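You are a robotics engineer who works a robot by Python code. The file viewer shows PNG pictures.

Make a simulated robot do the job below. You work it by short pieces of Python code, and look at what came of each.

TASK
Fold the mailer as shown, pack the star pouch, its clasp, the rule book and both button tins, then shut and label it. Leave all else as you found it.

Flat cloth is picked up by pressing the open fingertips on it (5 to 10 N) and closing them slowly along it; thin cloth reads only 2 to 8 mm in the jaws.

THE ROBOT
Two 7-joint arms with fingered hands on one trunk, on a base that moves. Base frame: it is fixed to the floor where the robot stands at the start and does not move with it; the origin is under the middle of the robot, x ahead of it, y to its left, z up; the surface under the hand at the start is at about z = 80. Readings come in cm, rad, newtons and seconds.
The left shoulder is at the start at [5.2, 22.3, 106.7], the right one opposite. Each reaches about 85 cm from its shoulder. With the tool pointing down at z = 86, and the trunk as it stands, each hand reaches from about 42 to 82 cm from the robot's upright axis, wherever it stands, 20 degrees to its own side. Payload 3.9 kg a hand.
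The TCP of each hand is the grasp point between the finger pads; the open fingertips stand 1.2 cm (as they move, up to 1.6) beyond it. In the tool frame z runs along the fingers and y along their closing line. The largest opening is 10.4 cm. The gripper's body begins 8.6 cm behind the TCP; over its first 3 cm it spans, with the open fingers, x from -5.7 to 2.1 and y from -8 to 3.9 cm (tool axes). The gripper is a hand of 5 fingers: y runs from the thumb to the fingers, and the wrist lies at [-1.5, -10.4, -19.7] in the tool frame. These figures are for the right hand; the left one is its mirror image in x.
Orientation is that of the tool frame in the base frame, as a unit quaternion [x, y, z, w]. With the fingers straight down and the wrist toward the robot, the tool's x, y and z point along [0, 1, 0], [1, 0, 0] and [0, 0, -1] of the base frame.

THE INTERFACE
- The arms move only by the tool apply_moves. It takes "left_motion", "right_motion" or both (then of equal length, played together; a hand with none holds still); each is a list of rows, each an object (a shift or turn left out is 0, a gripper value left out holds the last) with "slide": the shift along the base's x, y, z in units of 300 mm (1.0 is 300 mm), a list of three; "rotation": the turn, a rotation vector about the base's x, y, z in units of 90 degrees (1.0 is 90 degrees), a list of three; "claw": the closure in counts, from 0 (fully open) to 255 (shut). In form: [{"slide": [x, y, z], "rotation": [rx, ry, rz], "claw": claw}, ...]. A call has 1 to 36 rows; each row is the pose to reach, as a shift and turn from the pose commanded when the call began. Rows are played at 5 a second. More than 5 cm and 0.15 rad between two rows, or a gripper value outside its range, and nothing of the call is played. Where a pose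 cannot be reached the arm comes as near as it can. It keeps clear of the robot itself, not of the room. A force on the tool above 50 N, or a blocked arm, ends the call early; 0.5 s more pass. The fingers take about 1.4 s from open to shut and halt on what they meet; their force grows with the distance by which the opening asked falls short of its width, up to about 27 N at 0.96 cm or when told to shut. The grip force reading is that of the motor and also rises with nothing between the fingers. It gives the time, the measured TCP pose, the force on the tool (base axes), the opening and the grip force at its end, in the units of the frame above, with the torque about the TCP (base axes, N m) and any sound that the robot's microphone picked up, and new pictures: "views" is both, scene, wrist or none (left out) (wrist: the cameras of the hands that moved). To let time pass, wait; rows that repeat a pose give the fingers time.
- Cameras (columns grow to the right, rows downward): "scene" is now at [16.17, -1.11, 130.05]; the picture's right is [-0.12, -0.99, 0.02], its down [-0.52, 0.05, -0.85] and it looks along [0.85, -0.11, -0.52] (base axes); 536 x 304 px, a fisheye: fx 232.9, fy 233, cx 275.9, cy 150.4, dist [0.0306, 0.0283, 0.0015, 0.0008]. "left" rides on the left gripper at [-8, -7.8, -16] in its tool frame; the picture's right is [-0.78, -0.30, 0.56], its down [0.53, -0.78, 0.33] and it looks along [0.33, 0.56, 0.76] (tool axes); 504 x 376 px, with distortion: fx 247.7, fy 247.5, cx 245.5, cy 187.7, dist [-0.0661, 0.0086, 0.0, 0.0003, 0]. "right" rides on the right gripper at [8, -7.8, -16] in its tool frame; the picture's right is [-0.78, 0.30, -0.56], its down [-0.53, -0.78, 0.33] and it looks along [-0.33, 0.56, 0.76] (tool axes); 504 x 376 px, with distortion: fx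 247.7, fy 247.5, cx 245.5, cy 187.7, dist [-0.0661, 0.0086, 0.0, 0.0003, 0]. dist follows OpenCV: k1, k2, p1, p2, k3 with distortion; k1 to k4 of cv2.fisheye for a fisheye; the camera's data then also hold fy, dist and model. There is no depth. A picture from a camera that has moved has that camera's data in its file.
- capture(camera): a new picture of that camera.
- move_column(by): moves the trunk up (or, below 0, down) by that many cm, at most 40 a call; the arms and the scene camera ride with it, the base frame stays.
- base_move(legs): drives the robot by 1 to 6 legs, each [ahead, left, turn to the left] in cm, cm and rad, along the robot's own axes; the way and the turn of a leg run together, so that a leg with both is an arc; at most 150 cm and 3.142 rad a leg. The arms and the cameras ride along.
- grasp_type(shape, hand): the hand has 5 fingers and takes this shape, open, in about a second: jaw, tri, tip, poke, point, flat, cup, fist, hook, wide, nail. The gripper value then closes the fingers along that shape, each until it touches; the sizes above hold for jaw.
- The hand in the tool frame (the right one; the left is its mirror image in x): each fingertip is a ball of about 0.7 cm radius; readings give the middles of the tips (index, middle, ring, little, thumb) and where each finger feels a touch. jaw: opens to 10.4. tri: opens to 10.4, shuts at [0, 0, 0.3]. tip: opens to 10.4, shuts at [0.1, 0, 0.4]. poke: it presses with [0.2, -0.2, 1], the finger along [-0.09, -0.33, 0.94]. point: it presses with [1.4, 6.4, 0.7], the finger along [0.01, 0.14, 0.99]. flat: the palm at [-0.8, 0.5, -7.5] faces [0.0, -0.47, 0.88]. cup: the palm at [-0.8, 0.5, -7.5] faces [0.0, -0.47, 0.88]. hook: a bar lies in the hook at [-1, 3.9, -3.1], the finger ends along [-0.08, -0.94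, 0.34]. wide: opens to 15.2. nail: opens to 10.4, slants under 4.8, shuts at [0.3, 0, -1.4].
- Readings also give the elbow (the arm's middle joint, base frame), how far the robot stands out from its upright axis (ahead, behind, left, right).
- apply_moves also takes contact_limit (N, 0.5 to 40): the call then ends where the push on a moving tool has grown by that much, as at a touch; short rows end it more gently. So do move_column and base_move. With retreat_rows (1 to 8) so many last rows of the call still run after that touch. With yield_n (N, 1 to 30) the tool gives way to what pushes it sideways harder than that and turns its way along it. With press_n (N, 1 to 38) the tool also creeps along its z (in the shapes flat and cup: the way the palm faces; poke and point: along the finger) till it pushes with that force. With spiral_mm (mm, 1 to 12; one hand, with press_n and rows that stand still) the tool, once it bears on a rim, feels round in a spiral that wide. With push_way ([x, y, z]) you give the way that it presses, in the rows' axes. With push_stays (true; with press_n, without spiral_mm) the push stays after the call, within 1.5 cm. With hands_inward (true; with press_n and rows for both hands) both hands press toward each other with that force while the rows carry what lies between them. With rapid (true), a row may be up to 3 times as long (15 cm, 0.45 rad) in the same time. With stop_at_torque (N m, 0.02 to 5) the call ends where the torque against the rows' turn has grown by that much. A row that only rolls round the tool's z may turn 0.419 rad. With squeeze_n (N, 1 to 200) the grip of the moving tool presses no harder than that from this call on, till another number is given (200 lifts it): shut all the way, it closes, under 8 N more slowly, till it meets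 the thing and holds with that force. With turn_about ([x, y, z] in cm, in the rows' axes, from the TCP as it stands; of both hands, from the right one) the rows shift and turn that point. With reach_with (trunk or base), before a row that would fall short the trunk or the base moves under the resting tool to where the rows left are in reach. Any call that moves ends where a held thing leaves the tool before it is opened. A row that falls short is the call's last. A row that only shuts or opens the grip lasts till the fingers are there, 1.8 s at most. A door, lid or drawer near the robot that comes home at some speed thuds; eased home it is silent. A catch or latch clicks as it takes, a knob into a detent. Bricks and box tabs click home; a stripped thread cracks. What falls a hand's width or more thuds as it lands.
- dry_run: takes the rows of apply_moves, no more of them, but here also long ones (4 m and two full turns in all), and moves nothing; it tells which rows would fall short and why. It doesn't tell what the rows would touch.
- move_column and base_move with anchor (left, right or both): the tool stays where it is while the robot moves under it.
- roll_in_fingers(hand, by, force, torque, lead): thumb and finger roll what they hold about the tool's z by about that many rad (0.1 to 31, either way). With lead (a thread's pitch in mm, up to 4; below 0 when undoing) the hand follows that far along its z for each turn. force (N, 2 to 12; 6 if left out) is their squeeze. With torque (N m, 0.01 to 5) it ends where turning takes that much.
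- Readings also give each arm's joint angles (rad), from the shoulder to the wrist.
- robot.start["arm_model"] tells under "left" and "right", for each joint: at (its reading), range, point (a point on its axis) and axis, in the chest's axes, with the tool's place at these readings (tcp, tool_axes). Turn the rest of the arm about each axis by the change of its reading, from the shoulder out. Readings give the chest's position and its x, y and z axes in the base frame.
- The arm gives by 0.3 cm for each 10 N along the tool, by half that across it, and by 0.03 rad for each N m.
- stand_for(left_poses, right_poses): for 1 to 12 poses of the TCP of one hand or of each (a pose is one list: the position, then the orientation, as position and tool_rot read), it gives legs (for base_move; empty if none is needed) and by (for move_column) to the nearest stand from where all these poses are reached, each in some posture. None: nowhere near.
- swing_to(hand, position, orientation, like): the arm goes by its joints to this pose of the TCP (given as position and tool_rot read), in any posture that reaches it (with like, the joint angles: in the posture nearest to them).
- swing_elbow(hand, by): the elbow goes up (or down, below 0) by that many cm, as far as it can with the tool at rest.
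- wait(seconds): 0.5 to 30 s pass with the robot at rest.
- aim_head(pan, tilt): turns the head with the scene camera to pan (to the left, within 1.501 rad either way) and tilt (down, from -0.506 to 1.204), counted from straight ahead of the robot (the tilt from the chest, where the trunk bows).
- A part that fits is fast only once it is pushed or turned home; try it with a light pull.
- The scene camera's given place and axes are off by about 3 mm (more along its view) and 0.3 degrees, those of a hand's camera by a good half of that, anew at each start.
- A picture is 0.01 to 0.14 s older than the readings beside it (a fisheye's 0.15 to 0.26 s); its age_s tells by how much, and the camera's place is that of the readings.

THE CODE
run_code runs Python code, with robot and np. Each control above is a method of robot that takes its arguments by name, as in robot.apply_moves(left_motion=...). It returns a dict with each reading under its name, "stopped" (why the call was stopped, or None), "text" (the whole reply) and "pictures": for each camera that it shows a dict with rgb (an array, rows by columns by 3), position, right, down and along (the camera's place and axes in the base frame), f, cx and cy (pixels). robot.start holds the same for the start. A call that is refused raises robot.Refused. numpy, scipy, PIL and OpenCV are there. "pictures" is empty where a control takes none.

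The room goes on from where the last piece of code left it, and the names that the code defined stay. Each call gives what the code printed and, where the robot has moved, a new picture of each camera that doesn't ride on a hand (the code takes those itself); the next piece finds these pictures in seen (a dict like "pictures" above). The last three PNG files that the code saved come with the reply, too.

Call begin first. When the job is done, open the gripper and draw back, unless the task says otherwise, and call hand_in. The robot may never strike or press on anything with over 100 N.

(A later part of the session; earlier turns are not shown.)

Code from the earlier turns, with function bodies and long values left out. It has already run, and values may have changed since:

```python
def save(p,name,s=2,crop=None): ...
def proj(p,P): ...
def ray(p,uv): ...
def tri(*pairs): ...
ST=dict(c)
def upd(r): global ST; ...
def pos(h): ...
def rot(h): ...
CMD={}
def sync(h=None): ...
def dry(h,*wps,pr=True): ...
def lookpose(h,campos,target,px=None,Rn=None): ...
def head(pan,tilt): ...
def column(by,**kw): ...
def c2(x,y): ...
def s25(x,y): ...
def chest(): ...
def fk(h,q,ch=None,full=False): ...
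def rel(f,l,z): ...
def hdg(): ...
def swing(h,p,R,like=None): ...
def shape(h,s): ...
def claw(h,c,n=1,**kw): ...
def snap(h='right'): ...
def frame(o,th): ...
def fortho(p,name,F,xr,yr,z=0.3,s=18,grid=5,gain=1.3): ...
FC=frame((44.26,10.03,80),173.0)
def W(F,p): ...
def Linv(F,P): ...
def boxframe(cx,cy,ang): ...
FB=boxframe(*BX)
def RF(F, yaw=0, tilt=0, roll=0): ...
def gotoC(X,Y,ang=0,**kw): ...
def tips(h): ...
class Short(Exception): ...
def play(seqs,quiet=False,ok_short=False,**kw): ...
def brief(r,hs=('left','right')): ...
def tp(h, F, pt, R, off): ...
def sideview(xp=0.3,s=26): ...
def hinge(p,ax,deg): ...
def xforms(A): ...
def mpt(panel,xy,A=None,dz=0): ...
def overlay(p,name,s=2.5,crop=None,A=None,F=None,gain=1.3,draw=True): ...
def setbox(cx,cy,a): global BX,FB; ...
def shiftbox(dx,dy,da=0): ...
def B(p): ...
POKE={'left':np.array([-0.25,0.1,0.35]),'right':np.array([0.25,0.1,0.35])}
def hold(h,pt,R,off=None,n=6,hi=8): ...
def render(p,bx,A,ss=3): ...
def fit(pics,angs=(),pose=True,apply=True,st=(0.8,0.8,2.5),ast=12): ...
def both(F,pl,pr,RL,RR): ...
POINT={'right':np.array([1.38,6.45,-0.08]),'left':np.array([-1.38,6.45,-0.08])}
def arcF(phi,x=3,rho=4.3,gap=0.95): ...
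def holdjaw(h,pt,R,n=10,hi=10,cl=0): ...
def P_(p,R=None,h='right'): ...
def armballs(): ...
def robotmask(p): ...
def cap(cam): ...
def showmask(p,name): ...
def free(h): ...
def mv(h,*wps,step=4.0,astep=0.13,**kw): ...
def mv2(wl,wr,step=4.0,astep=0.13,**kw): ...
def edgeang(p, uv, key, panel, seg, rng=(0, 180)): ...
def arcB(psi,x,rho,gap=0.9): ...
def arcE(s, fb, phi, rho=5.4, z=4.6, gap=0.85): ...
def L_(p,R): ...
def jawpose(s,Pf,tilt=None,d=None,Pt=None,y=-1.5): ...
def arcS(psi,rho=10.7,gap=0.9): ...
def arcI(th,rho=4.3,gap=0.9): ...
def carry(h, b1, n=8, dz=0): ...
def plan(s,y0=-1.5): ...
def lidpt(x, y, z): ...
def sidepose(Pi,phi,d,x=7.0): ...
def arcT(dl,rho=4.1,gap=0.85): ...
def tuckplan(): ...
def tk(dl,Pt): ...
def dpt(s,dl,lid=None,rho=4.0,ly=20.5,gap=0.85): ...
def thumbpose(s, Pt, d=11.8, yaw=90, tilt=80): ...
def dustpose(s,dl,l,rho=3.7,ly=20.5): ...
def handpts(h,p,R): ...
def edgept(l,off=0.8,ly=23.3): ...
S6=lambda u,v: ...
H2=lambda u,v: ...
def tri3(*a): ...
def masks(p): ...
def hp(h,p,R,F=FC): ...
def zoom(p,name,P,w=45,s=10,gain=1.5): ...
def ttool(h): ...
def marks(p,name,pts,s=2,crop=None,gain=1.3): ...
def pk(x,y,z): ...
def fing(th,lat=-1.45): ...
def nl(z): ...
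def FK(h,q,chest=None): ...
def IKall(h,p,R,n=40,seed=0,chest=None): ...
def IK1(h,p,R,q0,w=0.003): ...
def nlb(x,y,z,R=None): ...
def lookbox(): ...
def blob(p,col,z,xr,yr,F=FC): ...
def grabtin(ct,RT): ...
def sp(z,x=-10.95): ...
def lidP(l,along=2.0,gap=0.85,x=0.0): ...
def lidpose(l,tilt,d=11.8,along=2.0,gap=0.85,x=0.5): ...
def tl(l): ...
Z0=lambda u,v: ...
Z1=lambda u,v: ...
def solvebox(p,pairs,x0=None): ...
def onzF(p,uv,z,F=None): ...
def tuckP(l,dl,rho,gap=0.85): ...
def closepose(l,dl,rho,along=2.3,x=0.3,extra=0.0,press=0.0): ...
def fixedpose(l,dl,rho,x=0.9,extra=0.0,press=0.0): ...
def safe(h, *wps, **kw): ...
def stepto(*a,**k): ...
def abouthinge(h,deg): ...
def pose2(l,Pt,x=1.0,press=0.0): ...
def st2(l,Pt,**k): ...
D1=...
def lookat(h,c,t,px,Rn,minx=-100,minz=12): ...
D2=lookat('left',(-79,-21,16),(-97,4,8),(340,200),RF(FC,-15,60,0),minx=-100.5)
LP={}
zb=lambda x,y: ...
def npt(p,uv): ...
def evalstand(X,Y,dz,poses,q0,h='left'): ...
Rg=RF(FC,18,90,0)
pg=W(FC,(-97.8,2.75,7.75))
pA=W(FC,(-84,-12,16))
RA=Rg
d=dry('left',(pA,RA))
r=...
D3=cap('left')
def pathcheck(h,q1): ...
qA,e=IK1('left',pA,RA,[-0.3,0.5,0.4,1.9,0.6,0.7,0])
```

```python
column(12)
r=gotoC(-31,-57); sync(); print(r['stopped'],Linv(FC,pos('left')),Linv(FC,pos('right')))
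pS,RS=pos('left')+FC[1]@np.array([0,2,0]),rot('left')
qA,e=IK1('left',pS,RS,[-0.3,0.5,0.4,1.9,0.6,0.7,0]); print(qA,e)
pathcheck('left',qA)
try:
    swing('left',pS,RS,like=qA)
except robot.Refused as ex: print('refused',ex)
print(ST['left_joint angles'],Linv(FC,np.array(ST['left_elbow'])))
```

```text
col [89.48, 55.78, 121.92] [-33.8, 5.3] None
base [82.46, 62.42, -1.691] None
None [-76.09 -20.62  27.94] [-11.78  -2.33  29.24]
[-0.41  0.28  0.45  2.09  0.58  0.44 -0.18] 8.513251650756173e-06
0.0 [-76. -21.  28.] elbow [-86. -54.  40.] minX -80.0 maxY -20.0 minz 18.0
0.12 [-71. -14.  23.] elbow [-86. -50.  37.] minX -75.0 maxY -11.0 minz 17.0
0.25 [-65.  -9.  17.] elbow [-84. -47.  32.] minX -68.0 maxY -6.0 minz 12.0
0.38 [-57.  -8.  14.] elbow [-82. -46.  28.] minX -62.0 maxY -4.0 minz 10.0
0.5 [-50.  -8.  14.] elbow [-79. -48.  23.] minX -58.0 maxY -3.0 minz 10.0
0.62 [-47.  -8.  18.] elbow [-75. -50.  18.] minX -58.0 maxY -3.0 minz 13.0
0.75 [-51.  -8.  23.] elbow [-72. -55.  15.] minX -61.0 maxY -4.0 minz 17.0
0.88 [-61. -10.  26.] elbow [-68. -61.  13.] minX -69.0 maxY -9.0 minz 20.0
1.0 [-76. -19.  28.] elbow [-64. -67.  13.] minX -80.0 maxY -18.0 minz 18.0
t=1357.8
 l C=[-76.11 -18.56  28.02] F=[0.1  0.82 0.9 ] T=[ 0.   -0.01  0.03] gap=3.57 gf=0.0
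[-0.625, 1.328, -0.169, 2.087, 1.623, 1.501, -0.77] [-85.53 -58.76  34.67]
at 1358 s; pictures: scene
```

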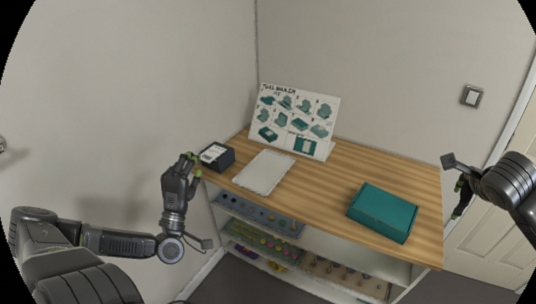

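```python
r=upd(robot.swing_elbow(hand='left',by=-18)); sync('left'); print(r['stopped'],ST['left_joint angles'],Linv(FC,np.array(ST['left_elbow'])))
column(-14)
print(ST['left_joint angles'],Linv(FC,pos('left')),Linv(FC,pos('right')))
r=gotoC(-39.5,-50); sync(); print(r['stopped'],Linv(FC,pos('left')),Linv(FC,pos('right')))
cur=Linv(FC,np.r_[ST['robot x, y, heading'][:2],0])[:2]; print(cur)
ppre=pg-Rg.apply([0,0,9])
d=dry('left',(ppre,Rg),(pg,Rg))
```

```text
None [-0.517, 0.499, 0.333, 2.094, 1.011, 0.627, -0.531] [-69.53 -68.06  16.43]
col [82.18, 61.52, 108.01] [-19.7, 19.5] None
[-0.421, 0.278, 0.508, 2.178, 0.62, 0.468, -0.168] [-76.13 -18.64  14.09] [-11.8   -2.49  15.41]
base [89.17, 54.96, -1.691] None
None [-84.1  -12.04  13.83] [-19.74   4.29  15.31]
[-39.1  -50.07]
left 3 rows: every row is in reach
left fingertips at the last pose, as now bent (base frame): [[140.2, -5.2, 90.3], [141.9, -4.9, 90.4], [142.3, 1.2, 87.2], [143.3, 2.0, 87.1], [141.0, -4.9, 85.3]]
at 1364 s; pictures: scene
```

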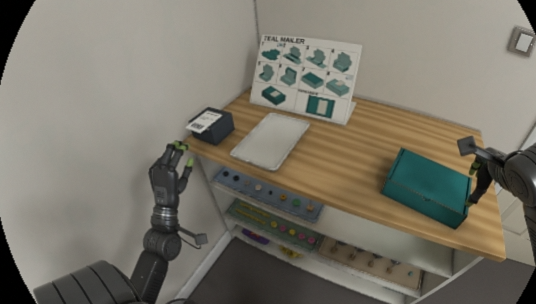

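```python
safe('left',(ppre,Rg),step=2.5); print(ST['left_joint angles'],Linv(FC,np.array(ST['left_elbow'])),Linv(FC,pos('left')))
head(0.8,0.6)
D4=cap('left'); S4=cap('scene')
pts=[W(FC,LP[k]) for k in ('FL','FR','BL','BR','peelR','dFRbot','dFLbot')]
marks(D4,'l.png',pts); u=proj(S4,W(FC,(-97,2,7))).astype(int); marks(S4,'s.png',pts+list(tips('left')),s=7,crop=(u[0]-70,u[1]-50,u[0]+70,u[1]+60))
```

```text
[-0.213, 0.541, 0.435, 1.635, 0.599, 0.702, 0.035] [-79.22 -52.84   0.92] [-94.79  -5.83   7.93]
at 1367 s; pictures: scene, l.png, s.png
```

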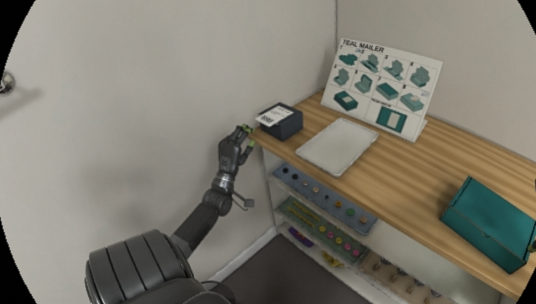

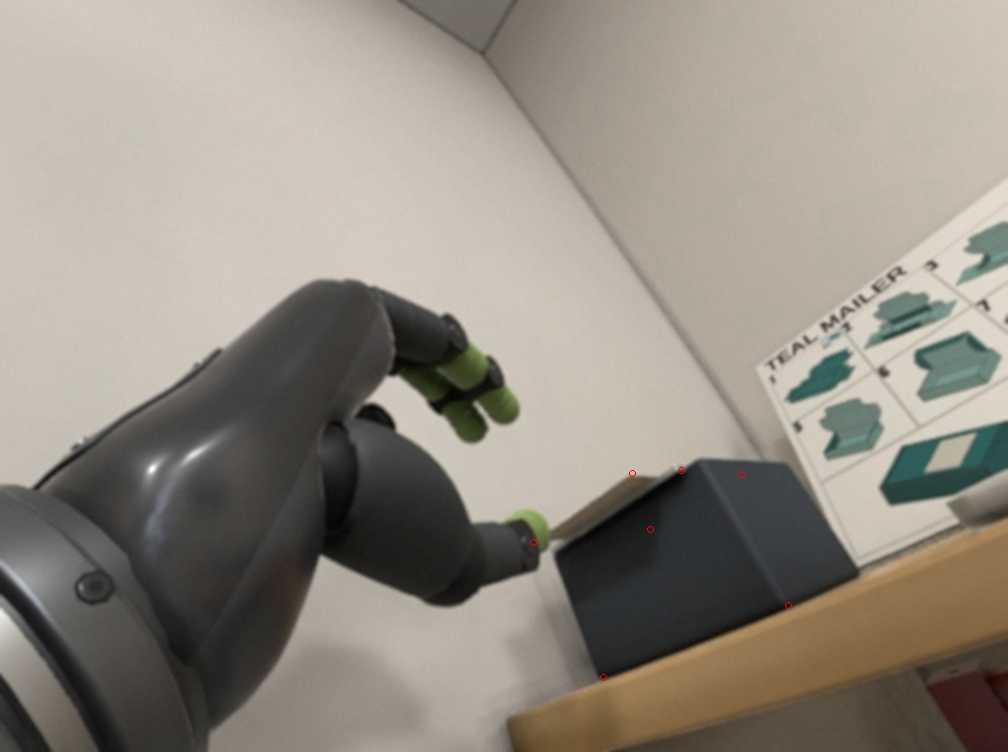

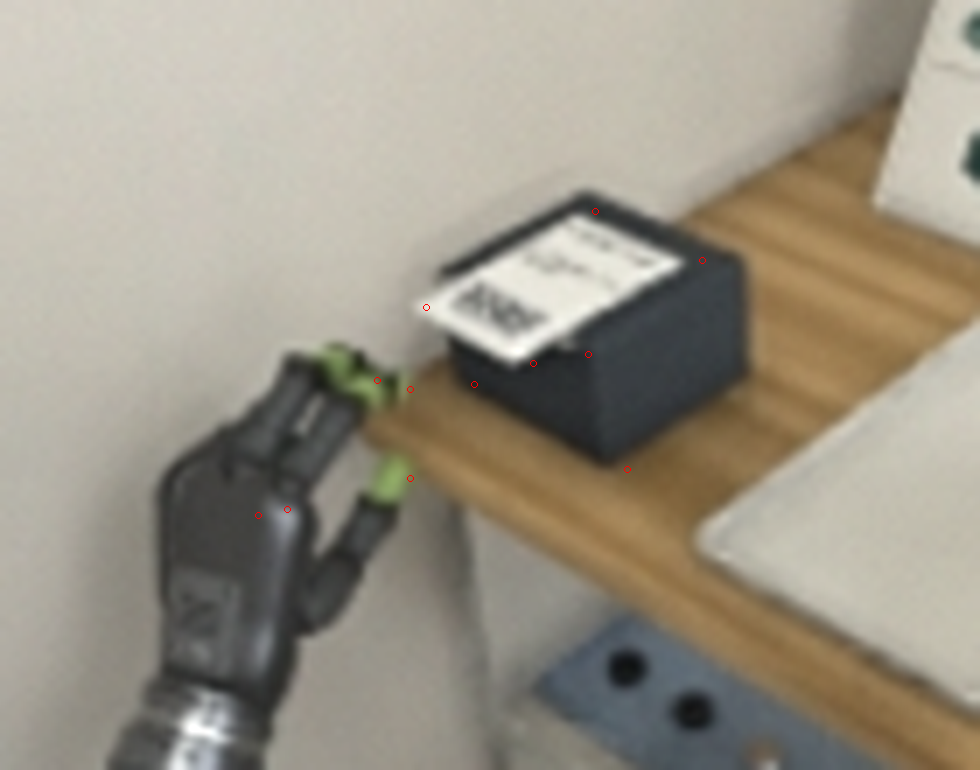

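```python
pg=W(FC,(-98.0,2.75,7.65))
r=mv('left',(pg-Rg.apply([0,0,3]),Rg),step=2)
r=mv('left',(pg,Rg,200),step=0.7,contact_limit=2.0)
r=claw('left',200,n=2)
print(Linv(FC,tips('left')),ST['left_joint angles'])
D5=cap('left'); S5=cap('scene')
marks(D5,'l.png',pts+list(tips('left')[[0,1,4]]),s=5,crop=(190,150,390,310)); u=proj(S5,W(FC,(-97,2,7))).astype(int); marks(S5,'s.png',[],s=9,crop=(u[0]-50,u[1]-40,u[0]+50,u[1]+45))
```

```text
t=1368.0
 l C=[-97.29   0.1    7.54] F=[0.04 1.31 0.3 ] T=[ 0.03 -0.01 -0.03] gap=3.57 gf=0.2
t=1370.0
 l C=[-97.81   2.61   7.71] F=[ 0.37 -0.56  0.1 ] T=[ 0.01 -0.01  0.01] gap=2.13 gf=0.0
t=1370.4
 l C=[-97.8    2.6    7.71] F=[ 0.17 -0.58 -0.4 ] T=[-0.01 -0.01 -0.01] gap=2.13 gf=0.1
  # left_mean force: [-0.13, 0.22, 0.05]
  # right_mean force: [-0.15, -0.35, -0.25]
[[-97.17   3.34   9.57]
 [-98.82   2.69   9.49]
 [-98.38  -3.37   7.  ]
 [-99.39  -4.43   6.94]
 [-97.77   2.87   5.88]] [0.098, 0.628, 0.279, 1.332, 0.557, 0.71, 0.068]
at 1370 s; pictures: scene, l.png, s.png
```

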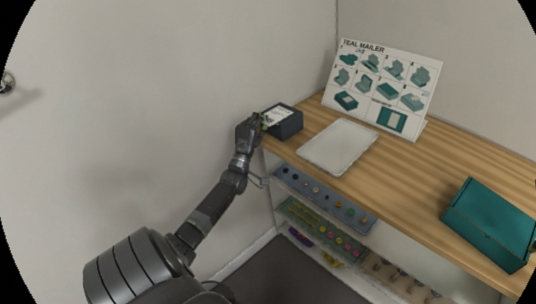

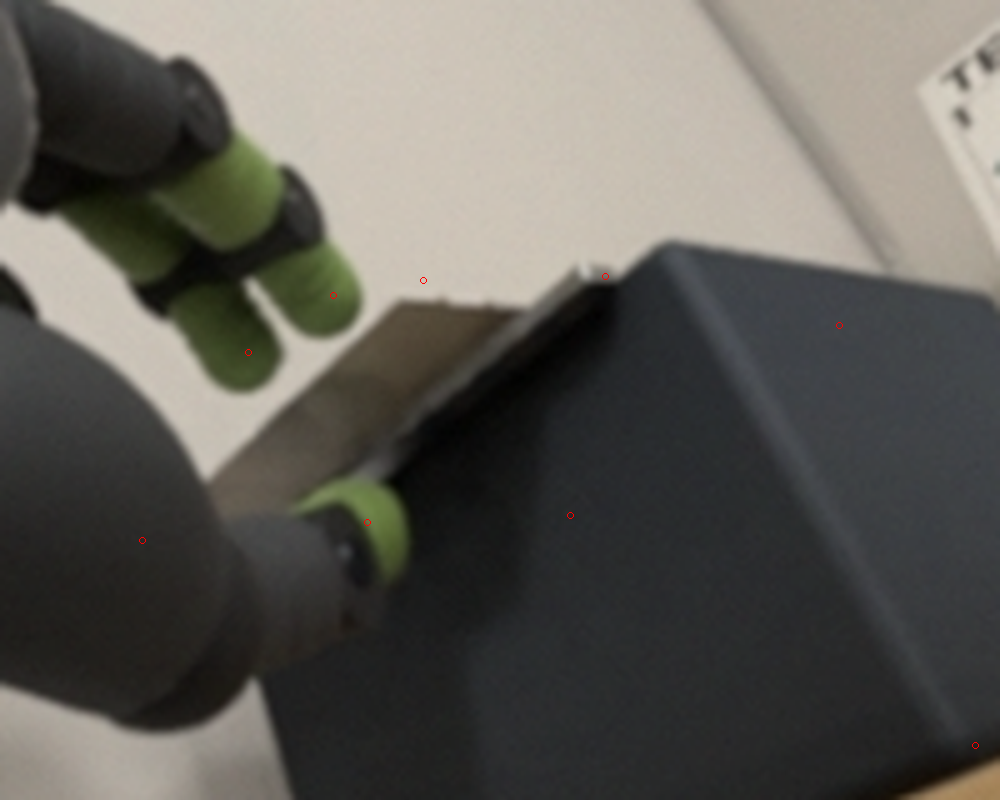

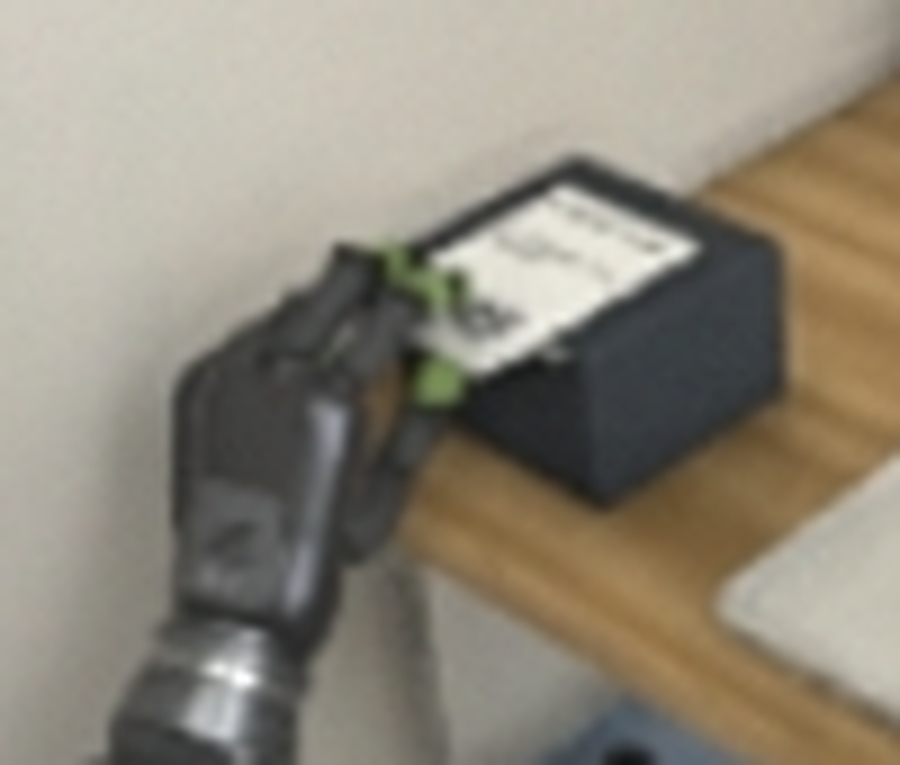

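```python
z1=lambda x,y:(262+x/7-.5,133+y/7-.5); z2=lambda x,y:(290+x/7-.5,122+y/7-.5); z5=lambda x,y:(190+x/5-.5,150+y/5-.5)
X,e=tri((D1,z1(563,668)),(D2,z2(487,551)),(D5,z5(400,301))); print(Linv(FC,X),e)
X,e=tri((D1,z1(563,668)),(D5,z5(400,301))); print(Linv(FC,X),e)
X,e=tri((D1,z1(675,527)),(D2,z2(597,455)),(D5,z5(588,272))); print(Linv(FC,X),e)
for Y in (1.7,1.95,2.2):
    for uv in [(400,301),(215,478)]:
        d=ray(D5,z5(*uv))[0]@FC[1]; o=Linv(FC,D5['position']); print(Y,uv,o+d*(Y-o[1])/d[1])
```

```text
[-94.51   1.9    7.63] [0.06, 0.19, 0.24]
[-94.64   1.89   7.6 ] [0.14, 0.14]
[-93.2    4.26   7.37] [0.09, 0.07, 0.15]
1.7 (400, 301) [-94.66   1.7    7.6 ]
1.7 (215, 478) [-99.42   1.7    7.48]
1.95 (400, 301) [-94.85   1.95   7.76]
1.95 (215, 478) [-99.72   1.95   7.64]
2.2 (400, 301) [-95.05   2.2    7.92]
2.2 (215, 478) [-100.01    2.2     7.8 ]
at 1370 s; pictures: none, as the robot has not moved
```

```python
pg=W(FC,(-98.05,2.8,7.6))
r=mv('left',(pg,Rg,None,2),quiet=True)
r=mv('left',(None,None,230,2),(None,None,255,4),squeeze_n=8)
print(Linv(FC,tips('left')),ttool('left'))
D6=cap('left'); marks(D6,'l.png',[],s=5,crop=(190,150,390,310))
```

```text
t=1373.6
 l C=[-98.13   2.81   7.52] F=[-0.22  1.79  2.8 ] T=[0.01 0.   0.  ] gap=0.0 gf=7.4
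  # left_mean force: [-0.06, -0.41, 0.73]
  # left_touch: [[-1.0, -0.06, 0.39], [0.83, -0.06, 0.25], -, -, [-0.02, -0.05, 0.19]]
  # right_mean force: [0.1, -0.03, -0.11]
[[-97.36   3.45   8.01]
 [-99.11   2.86   8.07]
 [-98.59  -3.82   6.77]
 [-99.48  -4.68   6.66]
 [-98.17   3.09   6.92]] [[-0.93  0.49  0.37]
 [ 0.91  0.55  0.35]
 [ 2.46 -0.73 -6.18]
 [ 3.57 -0.84 -6.73]
 [-0.05 -0.6   0.27]]
at 1374 s; pictures: scene, l.png
```

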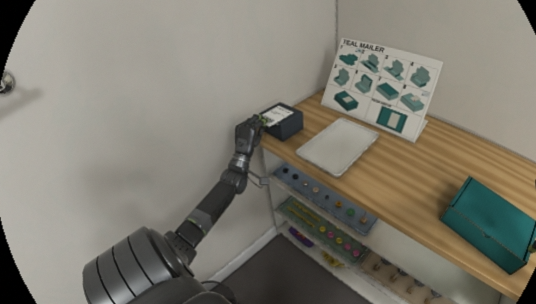

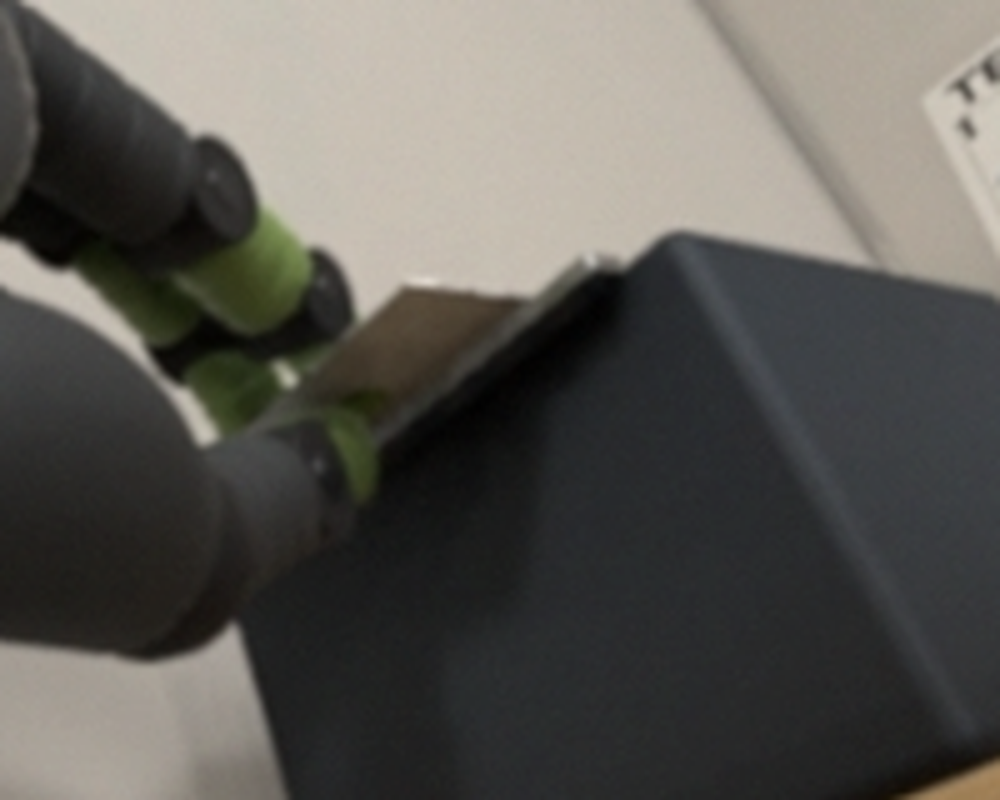

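```python
Cv=lambda *v:FC[1]@np.array(v,float)
p,R=CMD['left']
for k,(dy,dz) in enumerate([(-0.4,0.25),(-0.9,0.45),(-1.6,0.7)]):
    r=mv('left',(p+Cv(0,dy,dz),R,None,2),(None,None,None,2),contact_limit=5)
    if r['stopped']: break
D7=cap('left'); marks(D7,'l.png',[],s=5,crop=(190,150,390,310))
S5=cap('scene'); u=proj(S5,W(FC,(-97,2,7))).astype(int); marks(S5,'s.png',[],s=9,crop=(u[0]-50,u[1]-40,u[0]+50,u[1]+45))
```

```text
t=1374.5
 l C=[-98.23   2.32   7.87] F=[-0.43  0.25  0.4 ] T=[ 0.01 -0.02  0.  ] gap=0.0 gf=8.3
  # left_mean force: [-0.2, -0.05, 0.29]
  # left_touch: [[-0.75, -0.02, 0.34], [0.92, -0.14, 0.34], -, -, [0.0, -0.11, 0.24]]
  # right_mean force: [0.14, -0.14, 0.04]
t=1375.5
 l C=[-98.23   1.94   8.01] F=[ 0.42 -0.15 -0.4 ] T=[ 0.06 -0.   -0.01] gap=0.0 gf=8.5
  # left_mean force: [0.26, 0.23, 0.37]
  # left_touch: [[-0.76, -0.1, 0.47], [0.95, -0.03, 0.23], -, -, [-0.03, -0.1, 0.24]]
  # right_mean force: [-0.23, -0.33, 0.1]
t=1376.5
 l C=[-98.09   1.32   8.25] F=[-0.03  1.1   0.2 ] T=[-0.03  0.03  0.  ] gap=0.0 gf=8.1
  # left_mean force: [-0.22, 0.04, 0.38]
  # left_touch: [[-0.71, -0.11, 0.38], [0.88, 0.04, 0.31], -, -, [-0.03, -0.07, 0.25]]
  # right_mean force: [-0.31, 0.06, -0.02]
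at 1377 s; pictures: scene, l.png, s.png
```

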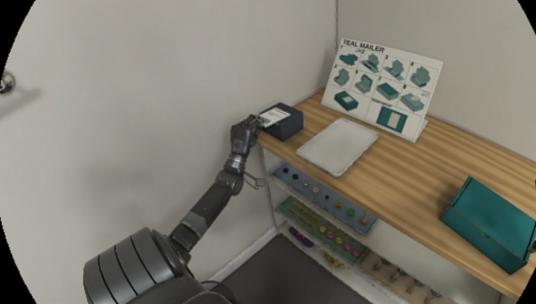

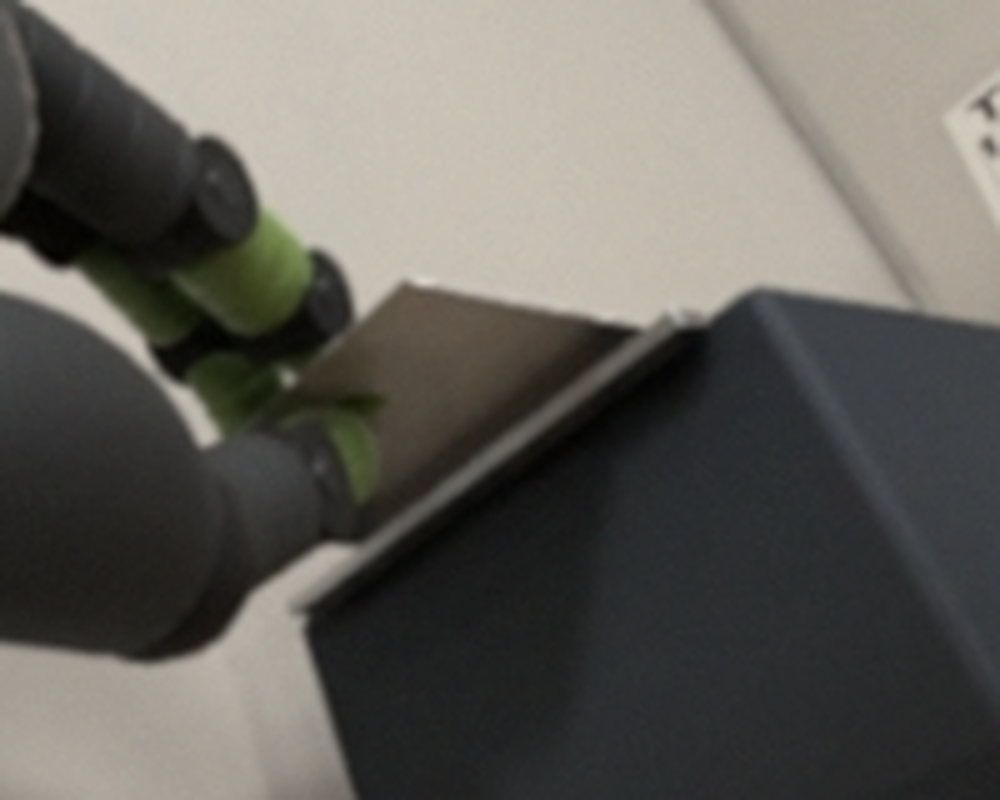

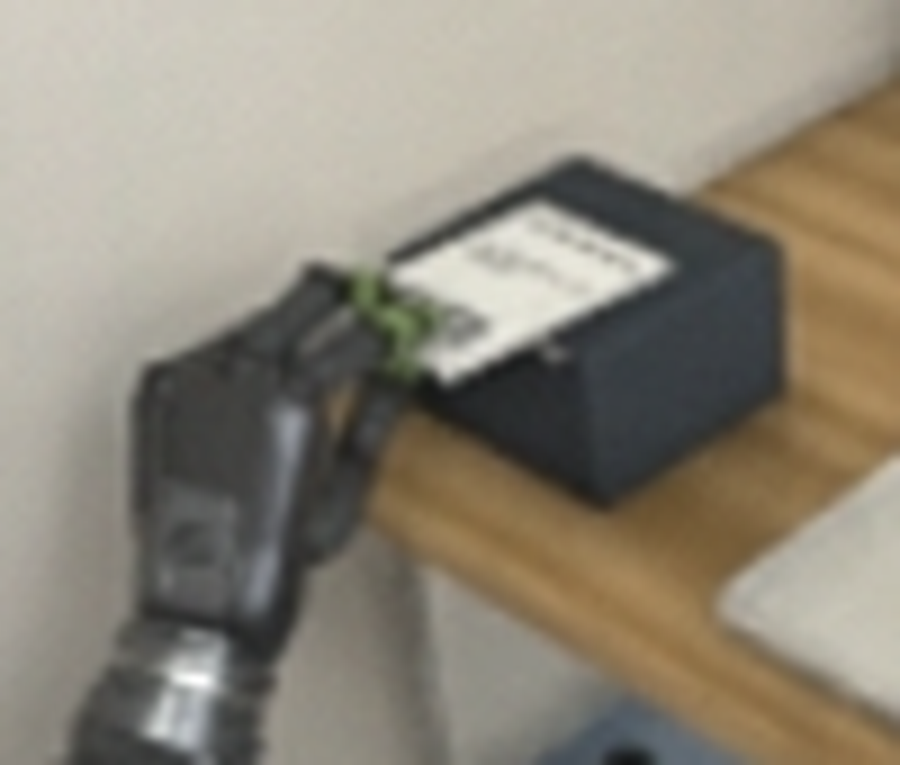

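```python
r=mv('left',(p+Cv(0.2,-2.6,2.2),R),(p+Cv(1,-3.5,4.5),R),(None,None,None,2),step=0.5)
D7=cap('left'); save(D7,'l.png')
S5=cap('scene'); u=proj(S5,W(FC,(-97,2,9))).astype(int); marks(S5,'s.png',[],s=9,crop=(u[0]-50,u[1]-40,u[0]+50,u[1]+45))
```

```text
t=1379.0
 l C=[-97.14  -0.72  12.15] F=[-0.17  0.58  0.  ] T=[ 0.   -0.01  0.03] gap=0.0 gf=8.4
  # left_mean force: [-0.18, -0.08, 0.0]
  # left_touch: [[-0.88, -0.13, 0.47], [0.83, 0.04, 0.31], -, -, [-0.06, -0.13, 0.28]]
  # right_mean force: [-0.08, -0.1, -0.37]
at 1379 s; pictures: scene, l.png, s.png
```

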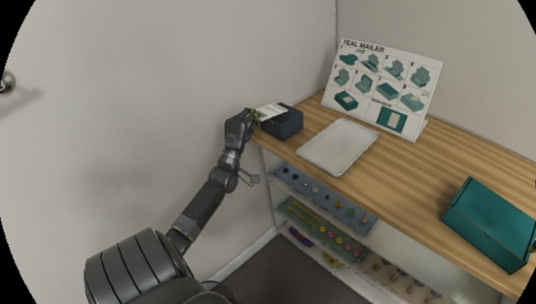

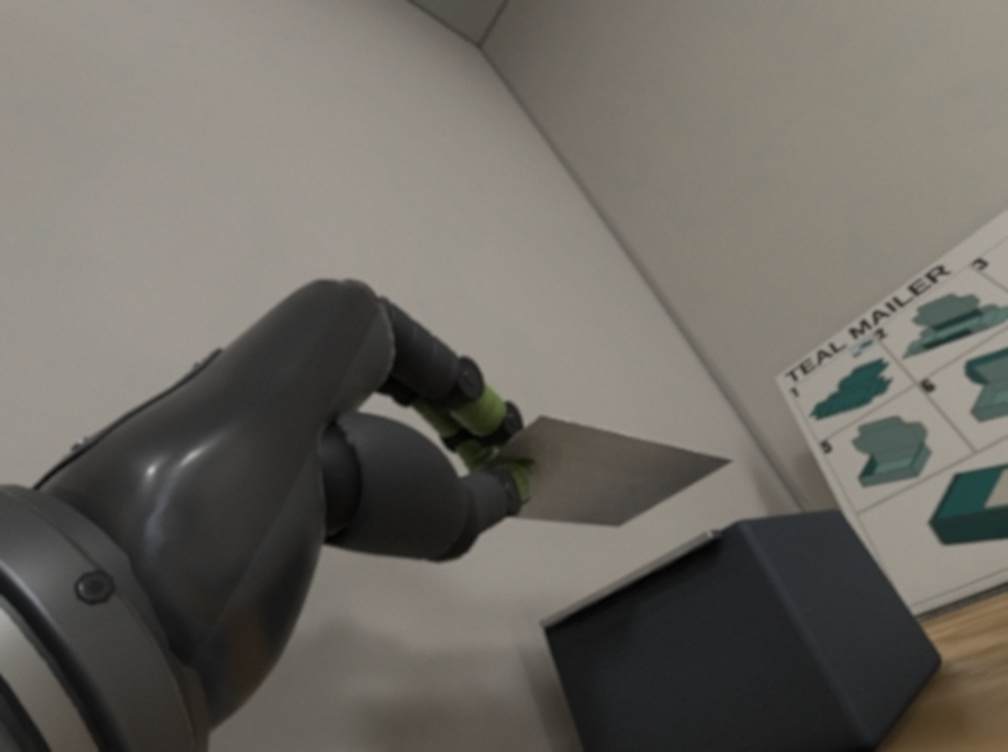

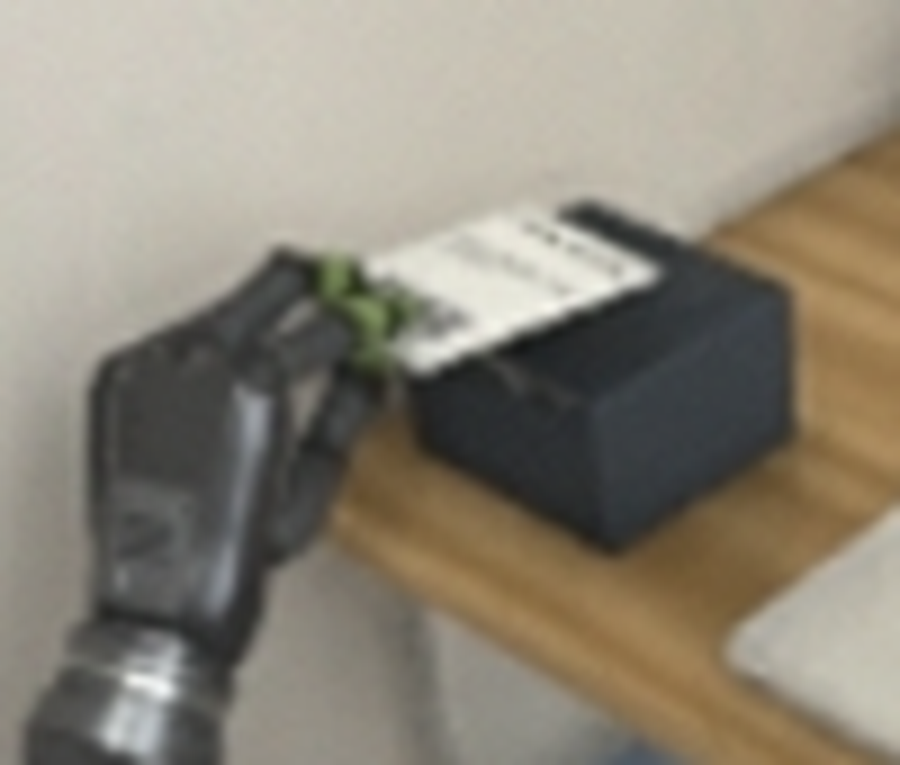

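```python
r=mv('left',(W(FC,(-86,-3,17)),R),step=2)
print(ST['left_joint angles'])
print(POKE,POINT)
cur=Linv(FC,np.r_[ST['robot x, y, heading'][:2],0])[:2]
RLp=RF(FB,18,70,0); pLp=W(FB,(2,-4.2,10))
for (X,Y,dz) in [(-10,-45,0),(-10,-50,0),(-18,-50,0),(-18,-45,0),(-4,-45,0),(-10,-45,8)]:
    print(X,Y,dz,'L',evalstand(X,Y,dz,[(pLp,RLp)],[0.2,0.7,0.1,1.5,0.6,0.7,0]))
    for yaw,tilt in [(45,10),(75,10)]:
        RR=RF(FB,yaw,tilt,0); print('   R',yaw,evalstand(X,Y,dz,[tp('right',FB,(2,4,6.3),RR,[0.2,-0.2,1.0])],[1.2,1.0,-0.8,1.5,1.2,-1.1,0.3],h='right'))
```

```text
t=1380.9
 l C=[-85.93  -2.93  17.15] F=[ 0.25 -0.37 -0.6 ] T=[ 0.01 -0.02 -0.02] gap=0.0 gf=7.6
  # left_touch: [[-0.79, -0.08, 0.37], [0.85, 0.01, 0.36], -, -, [-0.02, -0.14, 0.32]]
[-0.072, 0.34, 0.461, 2.028, 0.616, 0.274, -0.218]
{'left': array([-0.25,  0.1 ,  0.35]), 'right': array([0.25, 0.1 , 0.35])} {'right': array([ 1.38,  6.45, -0.08]), 'left': array([-1.38,  6.45, -0.08])}
-10 -45 0 L [([0.21, 0.25, -0.53, 2.09, 1.89, 0.74, -1.9], np.float64(0.0), 0.42, [-40.0, -36.0, -4.0])]
   R 45 [([1.43, 0.06, -1.22, 1.26, 0.78, -1.07, 0.58], np.float64(0.0), 0.46, [12.0, -8.0, 19.0])]
   R 75 [([1.43, 0.05, -1.11, 1.02, 1.32, -0.99, -0.31], np.float64(0.0), 0.45, [12.0, -8.0, 19.0])]
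-10 -50 0 L [([0.38, 0.28, -0.58, 1.94, 1.94, 0.78, -1.83], np.float64(0.0), 0.58, [-41.0, -36.0, -3.0])]
   R 45 [([1.47, -0.03, -1.2, 0.97, 0.87, -0.96, 0.39], np.float64(0.0), 0.37, [9.0, -13.0, 21.0])]
   R 75 [([1.48, -0.15, -0.91, 0.58, 1.31, -1.03, -0.63], np.float64(0.0), 0.26, [6.0, -14.0, 22.0])]
-18 -50 0 L [([0.31, -0.08, -0.51, 1.82, 1.69, 0.62, -1.92], np.float64(0.0), 0.32, [-37.0, -38.0, -4.0])]
   R 45 [([1.42, 0.18, -1.14, 1.18, 0.91, -1.01, 0.34], np.float64(0.0), 0.59, [8.0, -14.0, 19.0])]
   R 75 [([1.46, 0.12, -1.06, 0.84, 1.49, -1.04, -0.59], np.float64(0.0), 0.52, [6.0, -13.0, 21.0])]
-18 -45 0 L [([0.01, -0.4, -0.32, 1.97, 1.39, 0.24, -1.92], np.float64(0.0), 0.0, [-27.0, -42.0, -2.0])]
   R 45 [([1.38, 0.27, -1.16, 1.45, 0.83, -1.09, 0.51], np.float64(0.0), 0.68, [11.0, -10.0, 18.0])]
   R 75 [([1.39, 0.25, -1.09, 1.2, 1.39, -1.03, -0.35], np.float64(0.0), 0.66, [11.0, -9.0, 19.0])]
-4 -45 0 L [([0.04, -0.26, 0.04, 2.13, 0.08, -0.15, -0.34], np.float64(0.0), 0.14, [-18.0, -41.0, -4.0])]
   R 45 [([1.51, -0.11, -1.33, 1.06, 0.82, -1.0, 0.63], np.float64(0.0), 0.3, [13.0, -8.0, 22.0])]
   R 75 [([1.43, -0.16, -1.03, 0.81, 1.22, -0.99, -0.35], np.float64(0.0), 0.24, [11.0, -9.0, 20.0])]
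-10 -45 8 L [([-0.04, -0.3, -0.07, 1.88, 0.26, 0.18, -0.6], np.float64(0.0), 0.1, [-23.0, -44.0, 4.0])]
   R 45 [([1.24, 0.03, -1.17, 1.2, 0.62, -0.98, 0.51], np.float64(0.0), 0.43, [11.0, -11.0, 21.0])]
   R 75 [([1.29, 0.02, -1.1, 0.95, 1.26, -0.9, -0.41], np.float64(0.0), 0.42, [11.0, -10.0, 23.0])]
at 1381 s; pictures: scene
```

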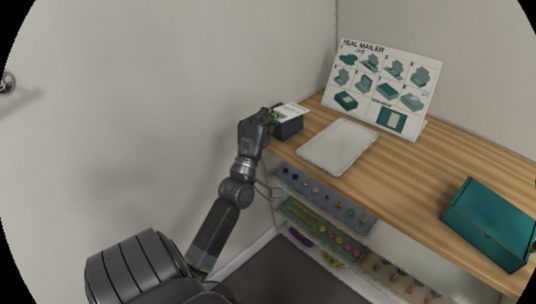

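```python
r=gotoC(-8,-47); sync(); print(r['stopped'],Linv(FC,pos('left')),Linv(FC,pos('right')),ST['left_gripper_force'])
head(0.35,0.75)
S6=cap('scene')
w=(W(FB,(1,-5.5,16)),RF(FB,18,76,0)); print(hp('left',*w))
d=dry('left',w)
if 'every row' in d['text']:
    r=mv('left',w,step=2.5); print(ST['left_joint angles'],Linv(FC,np.array(ST['left_elbow'])))
L1=cap('left'); S7=cap('scene'); overlay(L1,'l.png',s=2); overlay(S7,'s.png',crop='auto')
```

```text
base [57.95, 55.8, -1.696] None
None [-54.82   0.25  17.21] [11.42  7.37 15.19] 7.9
[[-25.21   9.3   21.65]
 [-28.55   8.59  21.82]
 [-29.79   6.5   21.99]
 [-25.42   6.27  10.13]
 [-31.02   4.35  22.79]
 [-22.89   5.42  22.79]
 [-30.27  -0.56  21.86]
 [-22.54   0.45  21.86]
 [-29.52  -6.3   11.04]
 [-21.78  -5.29  11.04]
 [-24.25 -14.12  10.67]
 [-15.39  -8.7   12.3 ]]
left 4 rows: every row is in reach
left fingertips at the last pose, as now bent (base frame): [[68.0, -1.1, 96.2], [69.8, -1.1, 96.3], [71.3, 6.0, 97.1], [72.5, 6.5, 97.0], [68.9, -0.6, 95.1]]
t=1389.4
 l C=[-25.7    7.65  15.94] F=[-0.48  0.65 -0.5 ] T=[ 0.   -0.02  0.04] gap=0.0 gf=8.2
  # left_touch: [[-0.75, -0.09, 0.27], [0.93, -0.03, 0.33], -, -, [0.02, -0.08, 0.25]]
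[0.244, 0.255, -0.4, 2.157, 1.974, 0.634, -1.984] [-38.07 -36.81  -3.92]
at 1389 s; pictures: scene, l.png, s.png
```

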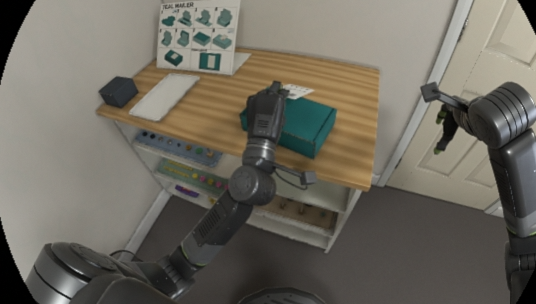

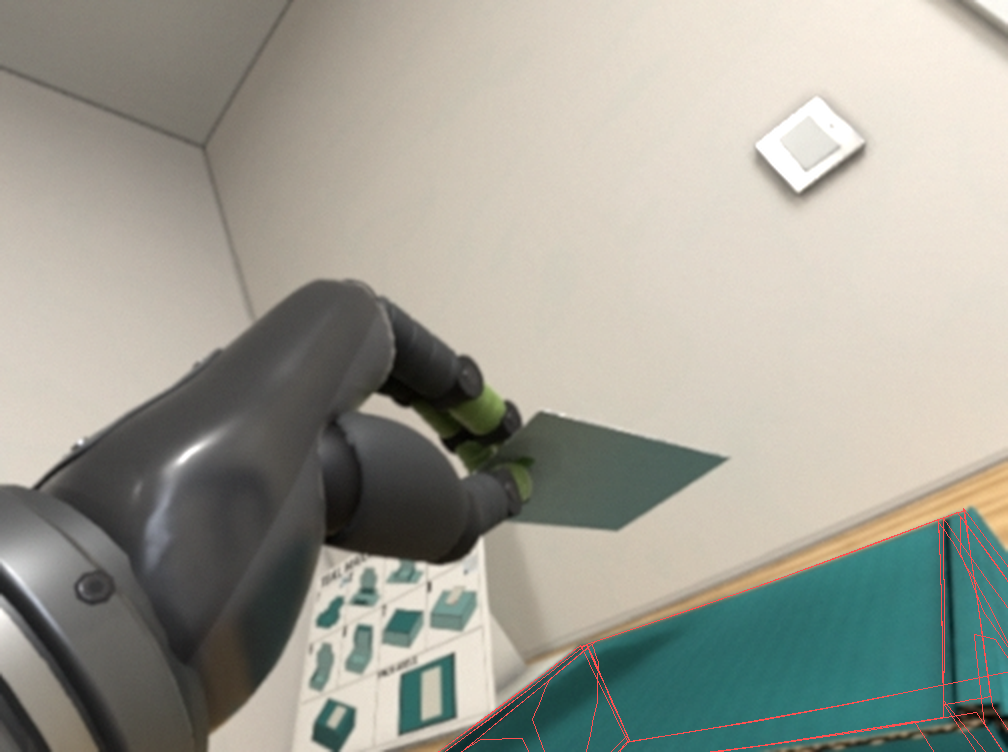

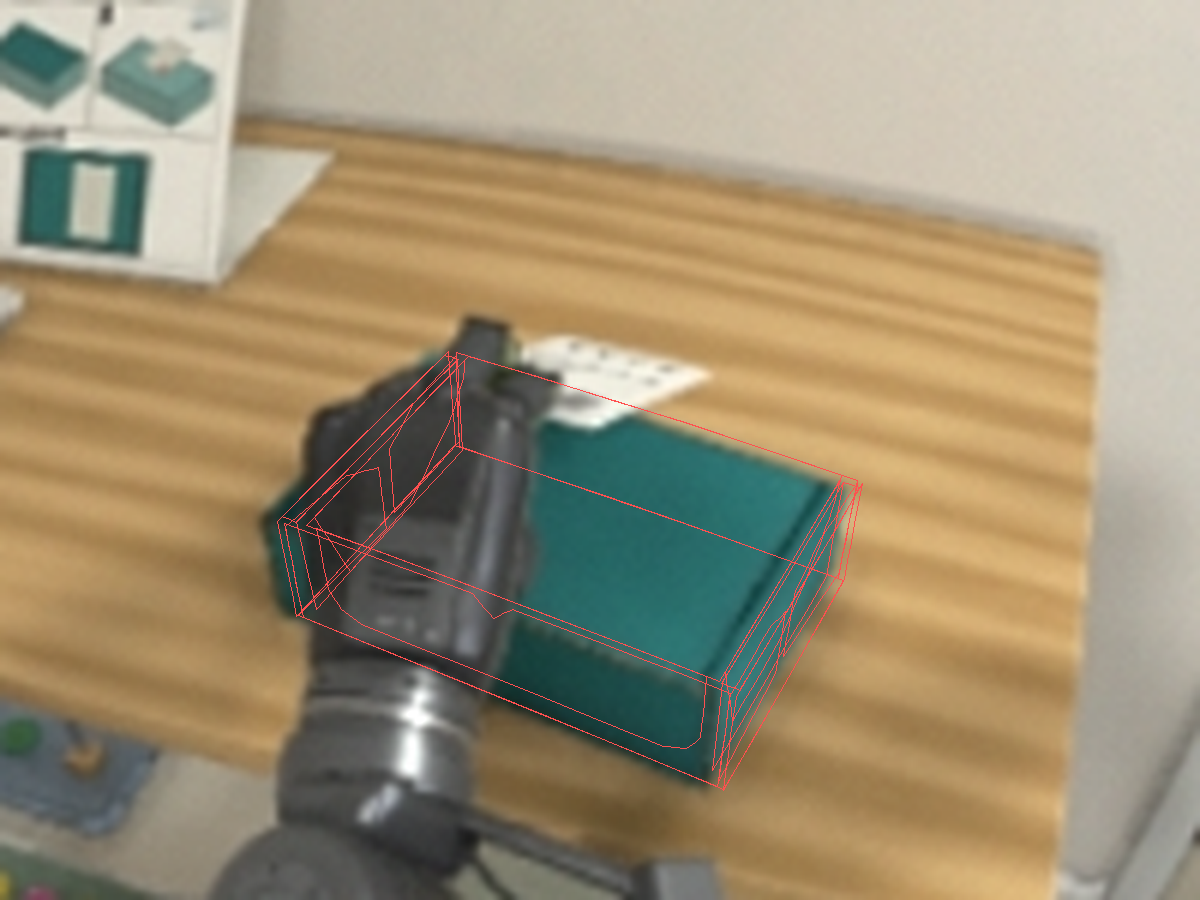

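```python
shape('right','poke')
print(ST['right_joint angles'],Linv(FB,pos('right')))
pR,RR=lookpose('right',W(FB,(16,0,28)),W(FB,(1,1,8)),px=(150,230),Rn=RF(FB,70,10,0))
print(handpts('right',pR,RR).round(0).tolist())
q,e=IK1('right',pR,RR,ST['right_joint angles']); print(q,e)
d=dry('right',(W(FB,(28,6,22)),RF(FB,25,10,0)),(pR,RR))
```

```text
right poke [[0.21, 0.29, 0.42], [-0.95, -0.37, -4.57], [-2.43, -0.77, -4.94], [-3.72, -0.8, -5.42], [1.25, 0.19, -3.84]] 0.0 [32.01, 4.08, 95.16] None
[1.131, 0.583, -0.641, 2.054, 0.49, -1.881, 0.89] [37.42  1.14 15.16]
[[-1.0, 8.0, 16.0], [-1.0, 11.0, 16.0], [1.0, 13.0, 17.0], [10.0, 6.0, 12.0], [1.0, 15.0, 19.0], [-0.0, 7.0, 20.0], [5.0, 15.0, 22.0], [4.0, 8.0, 24.0], [17.0, 12.0, 21.0], [16.0, 5.0, 23.0], [21.0, 9.0, 28.0], [16.0, -0.0, 28.0]]
[ 1.53 -0.23 -0.27  0.39  1.1  -1.25 -0.82] 0.00019187276937421627
right 5 rows: every row is in reach
right fingertips at the last pose, as now bent (base frame): [[62.2, -11.7, 94.0], [59.2, -12.4, 98.0], [57.9, -13.6, 98.0], [57.2, -14.7, 98.1], [60.9, -10.9, 98.0]]
at 1391 s; pictures: scene
```

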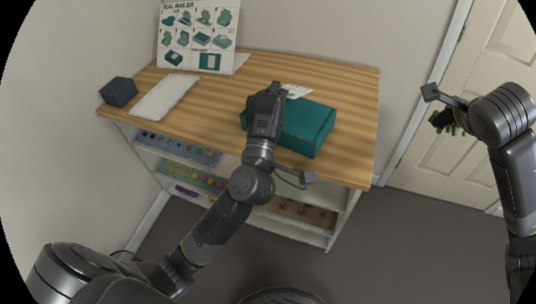

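```python
pR,RR=lookpose('right',W(FB,(19,-4,33)),W(FB,(1,1,8)),px=(150,220),Rn=RF(FB,65,10,0))
print(Linv(FB,pR),handpts('right',pR,RR).round(0).tolist())
q,e=IK1('right',pR,RR,ST['right_joint angles']); print(q,e)
wr=[(W(FB,(28,6,22)),RF(FB,25,10,0)),(pR,RR)]
d=dry('right',*wr)
if 'every row' in d['text'] and Linv(FB,pR)[2]>18:
    safe('right',*wr)
    R1p=cap('right'); L1=cap('left'); overlay(R1p,'r.png',s=2); print(ST['left_gripper_force'],ST['right_joint angles'])
```

```text
[ 9.11  5.6  19.19] [[4.0, 7.0, 21.0], [5.0, 10.0, 21.0], [6.0, 12.0, 22.0], [14.0, 4.0, 17.0], [7.0, 13.0, 24.0], [4.0, 6.0, 25.0], [10.0, 13.0, 28.0], [8.0, 5.0, 29.0], [22.0, 9.0, 27.0], [20.0, 1.0, 28.0], [26.0, 4.0, 34.0], [19.0, -4.0, 33.0]]
[ 1.39 -0.   -0.53  1.03  1.13 -1.31 -0.35] 0.0001582182082415115
right 4 rows: every row is in reach
right fingertips at the last pose, as now bent (base frame): [[58.2, -8.8, 99.0], [55.3, -8.9, 103.2], [53.9, -9.9, 103.3], [53.1, -10.8, 103.6], [57.3, -7.6, 103.0]]
7.9 [1.405, 0.026, -0.586, 1.047, 1.185, -1.288, -0.319]
at 1394 s; pictures: scene, r.png
```

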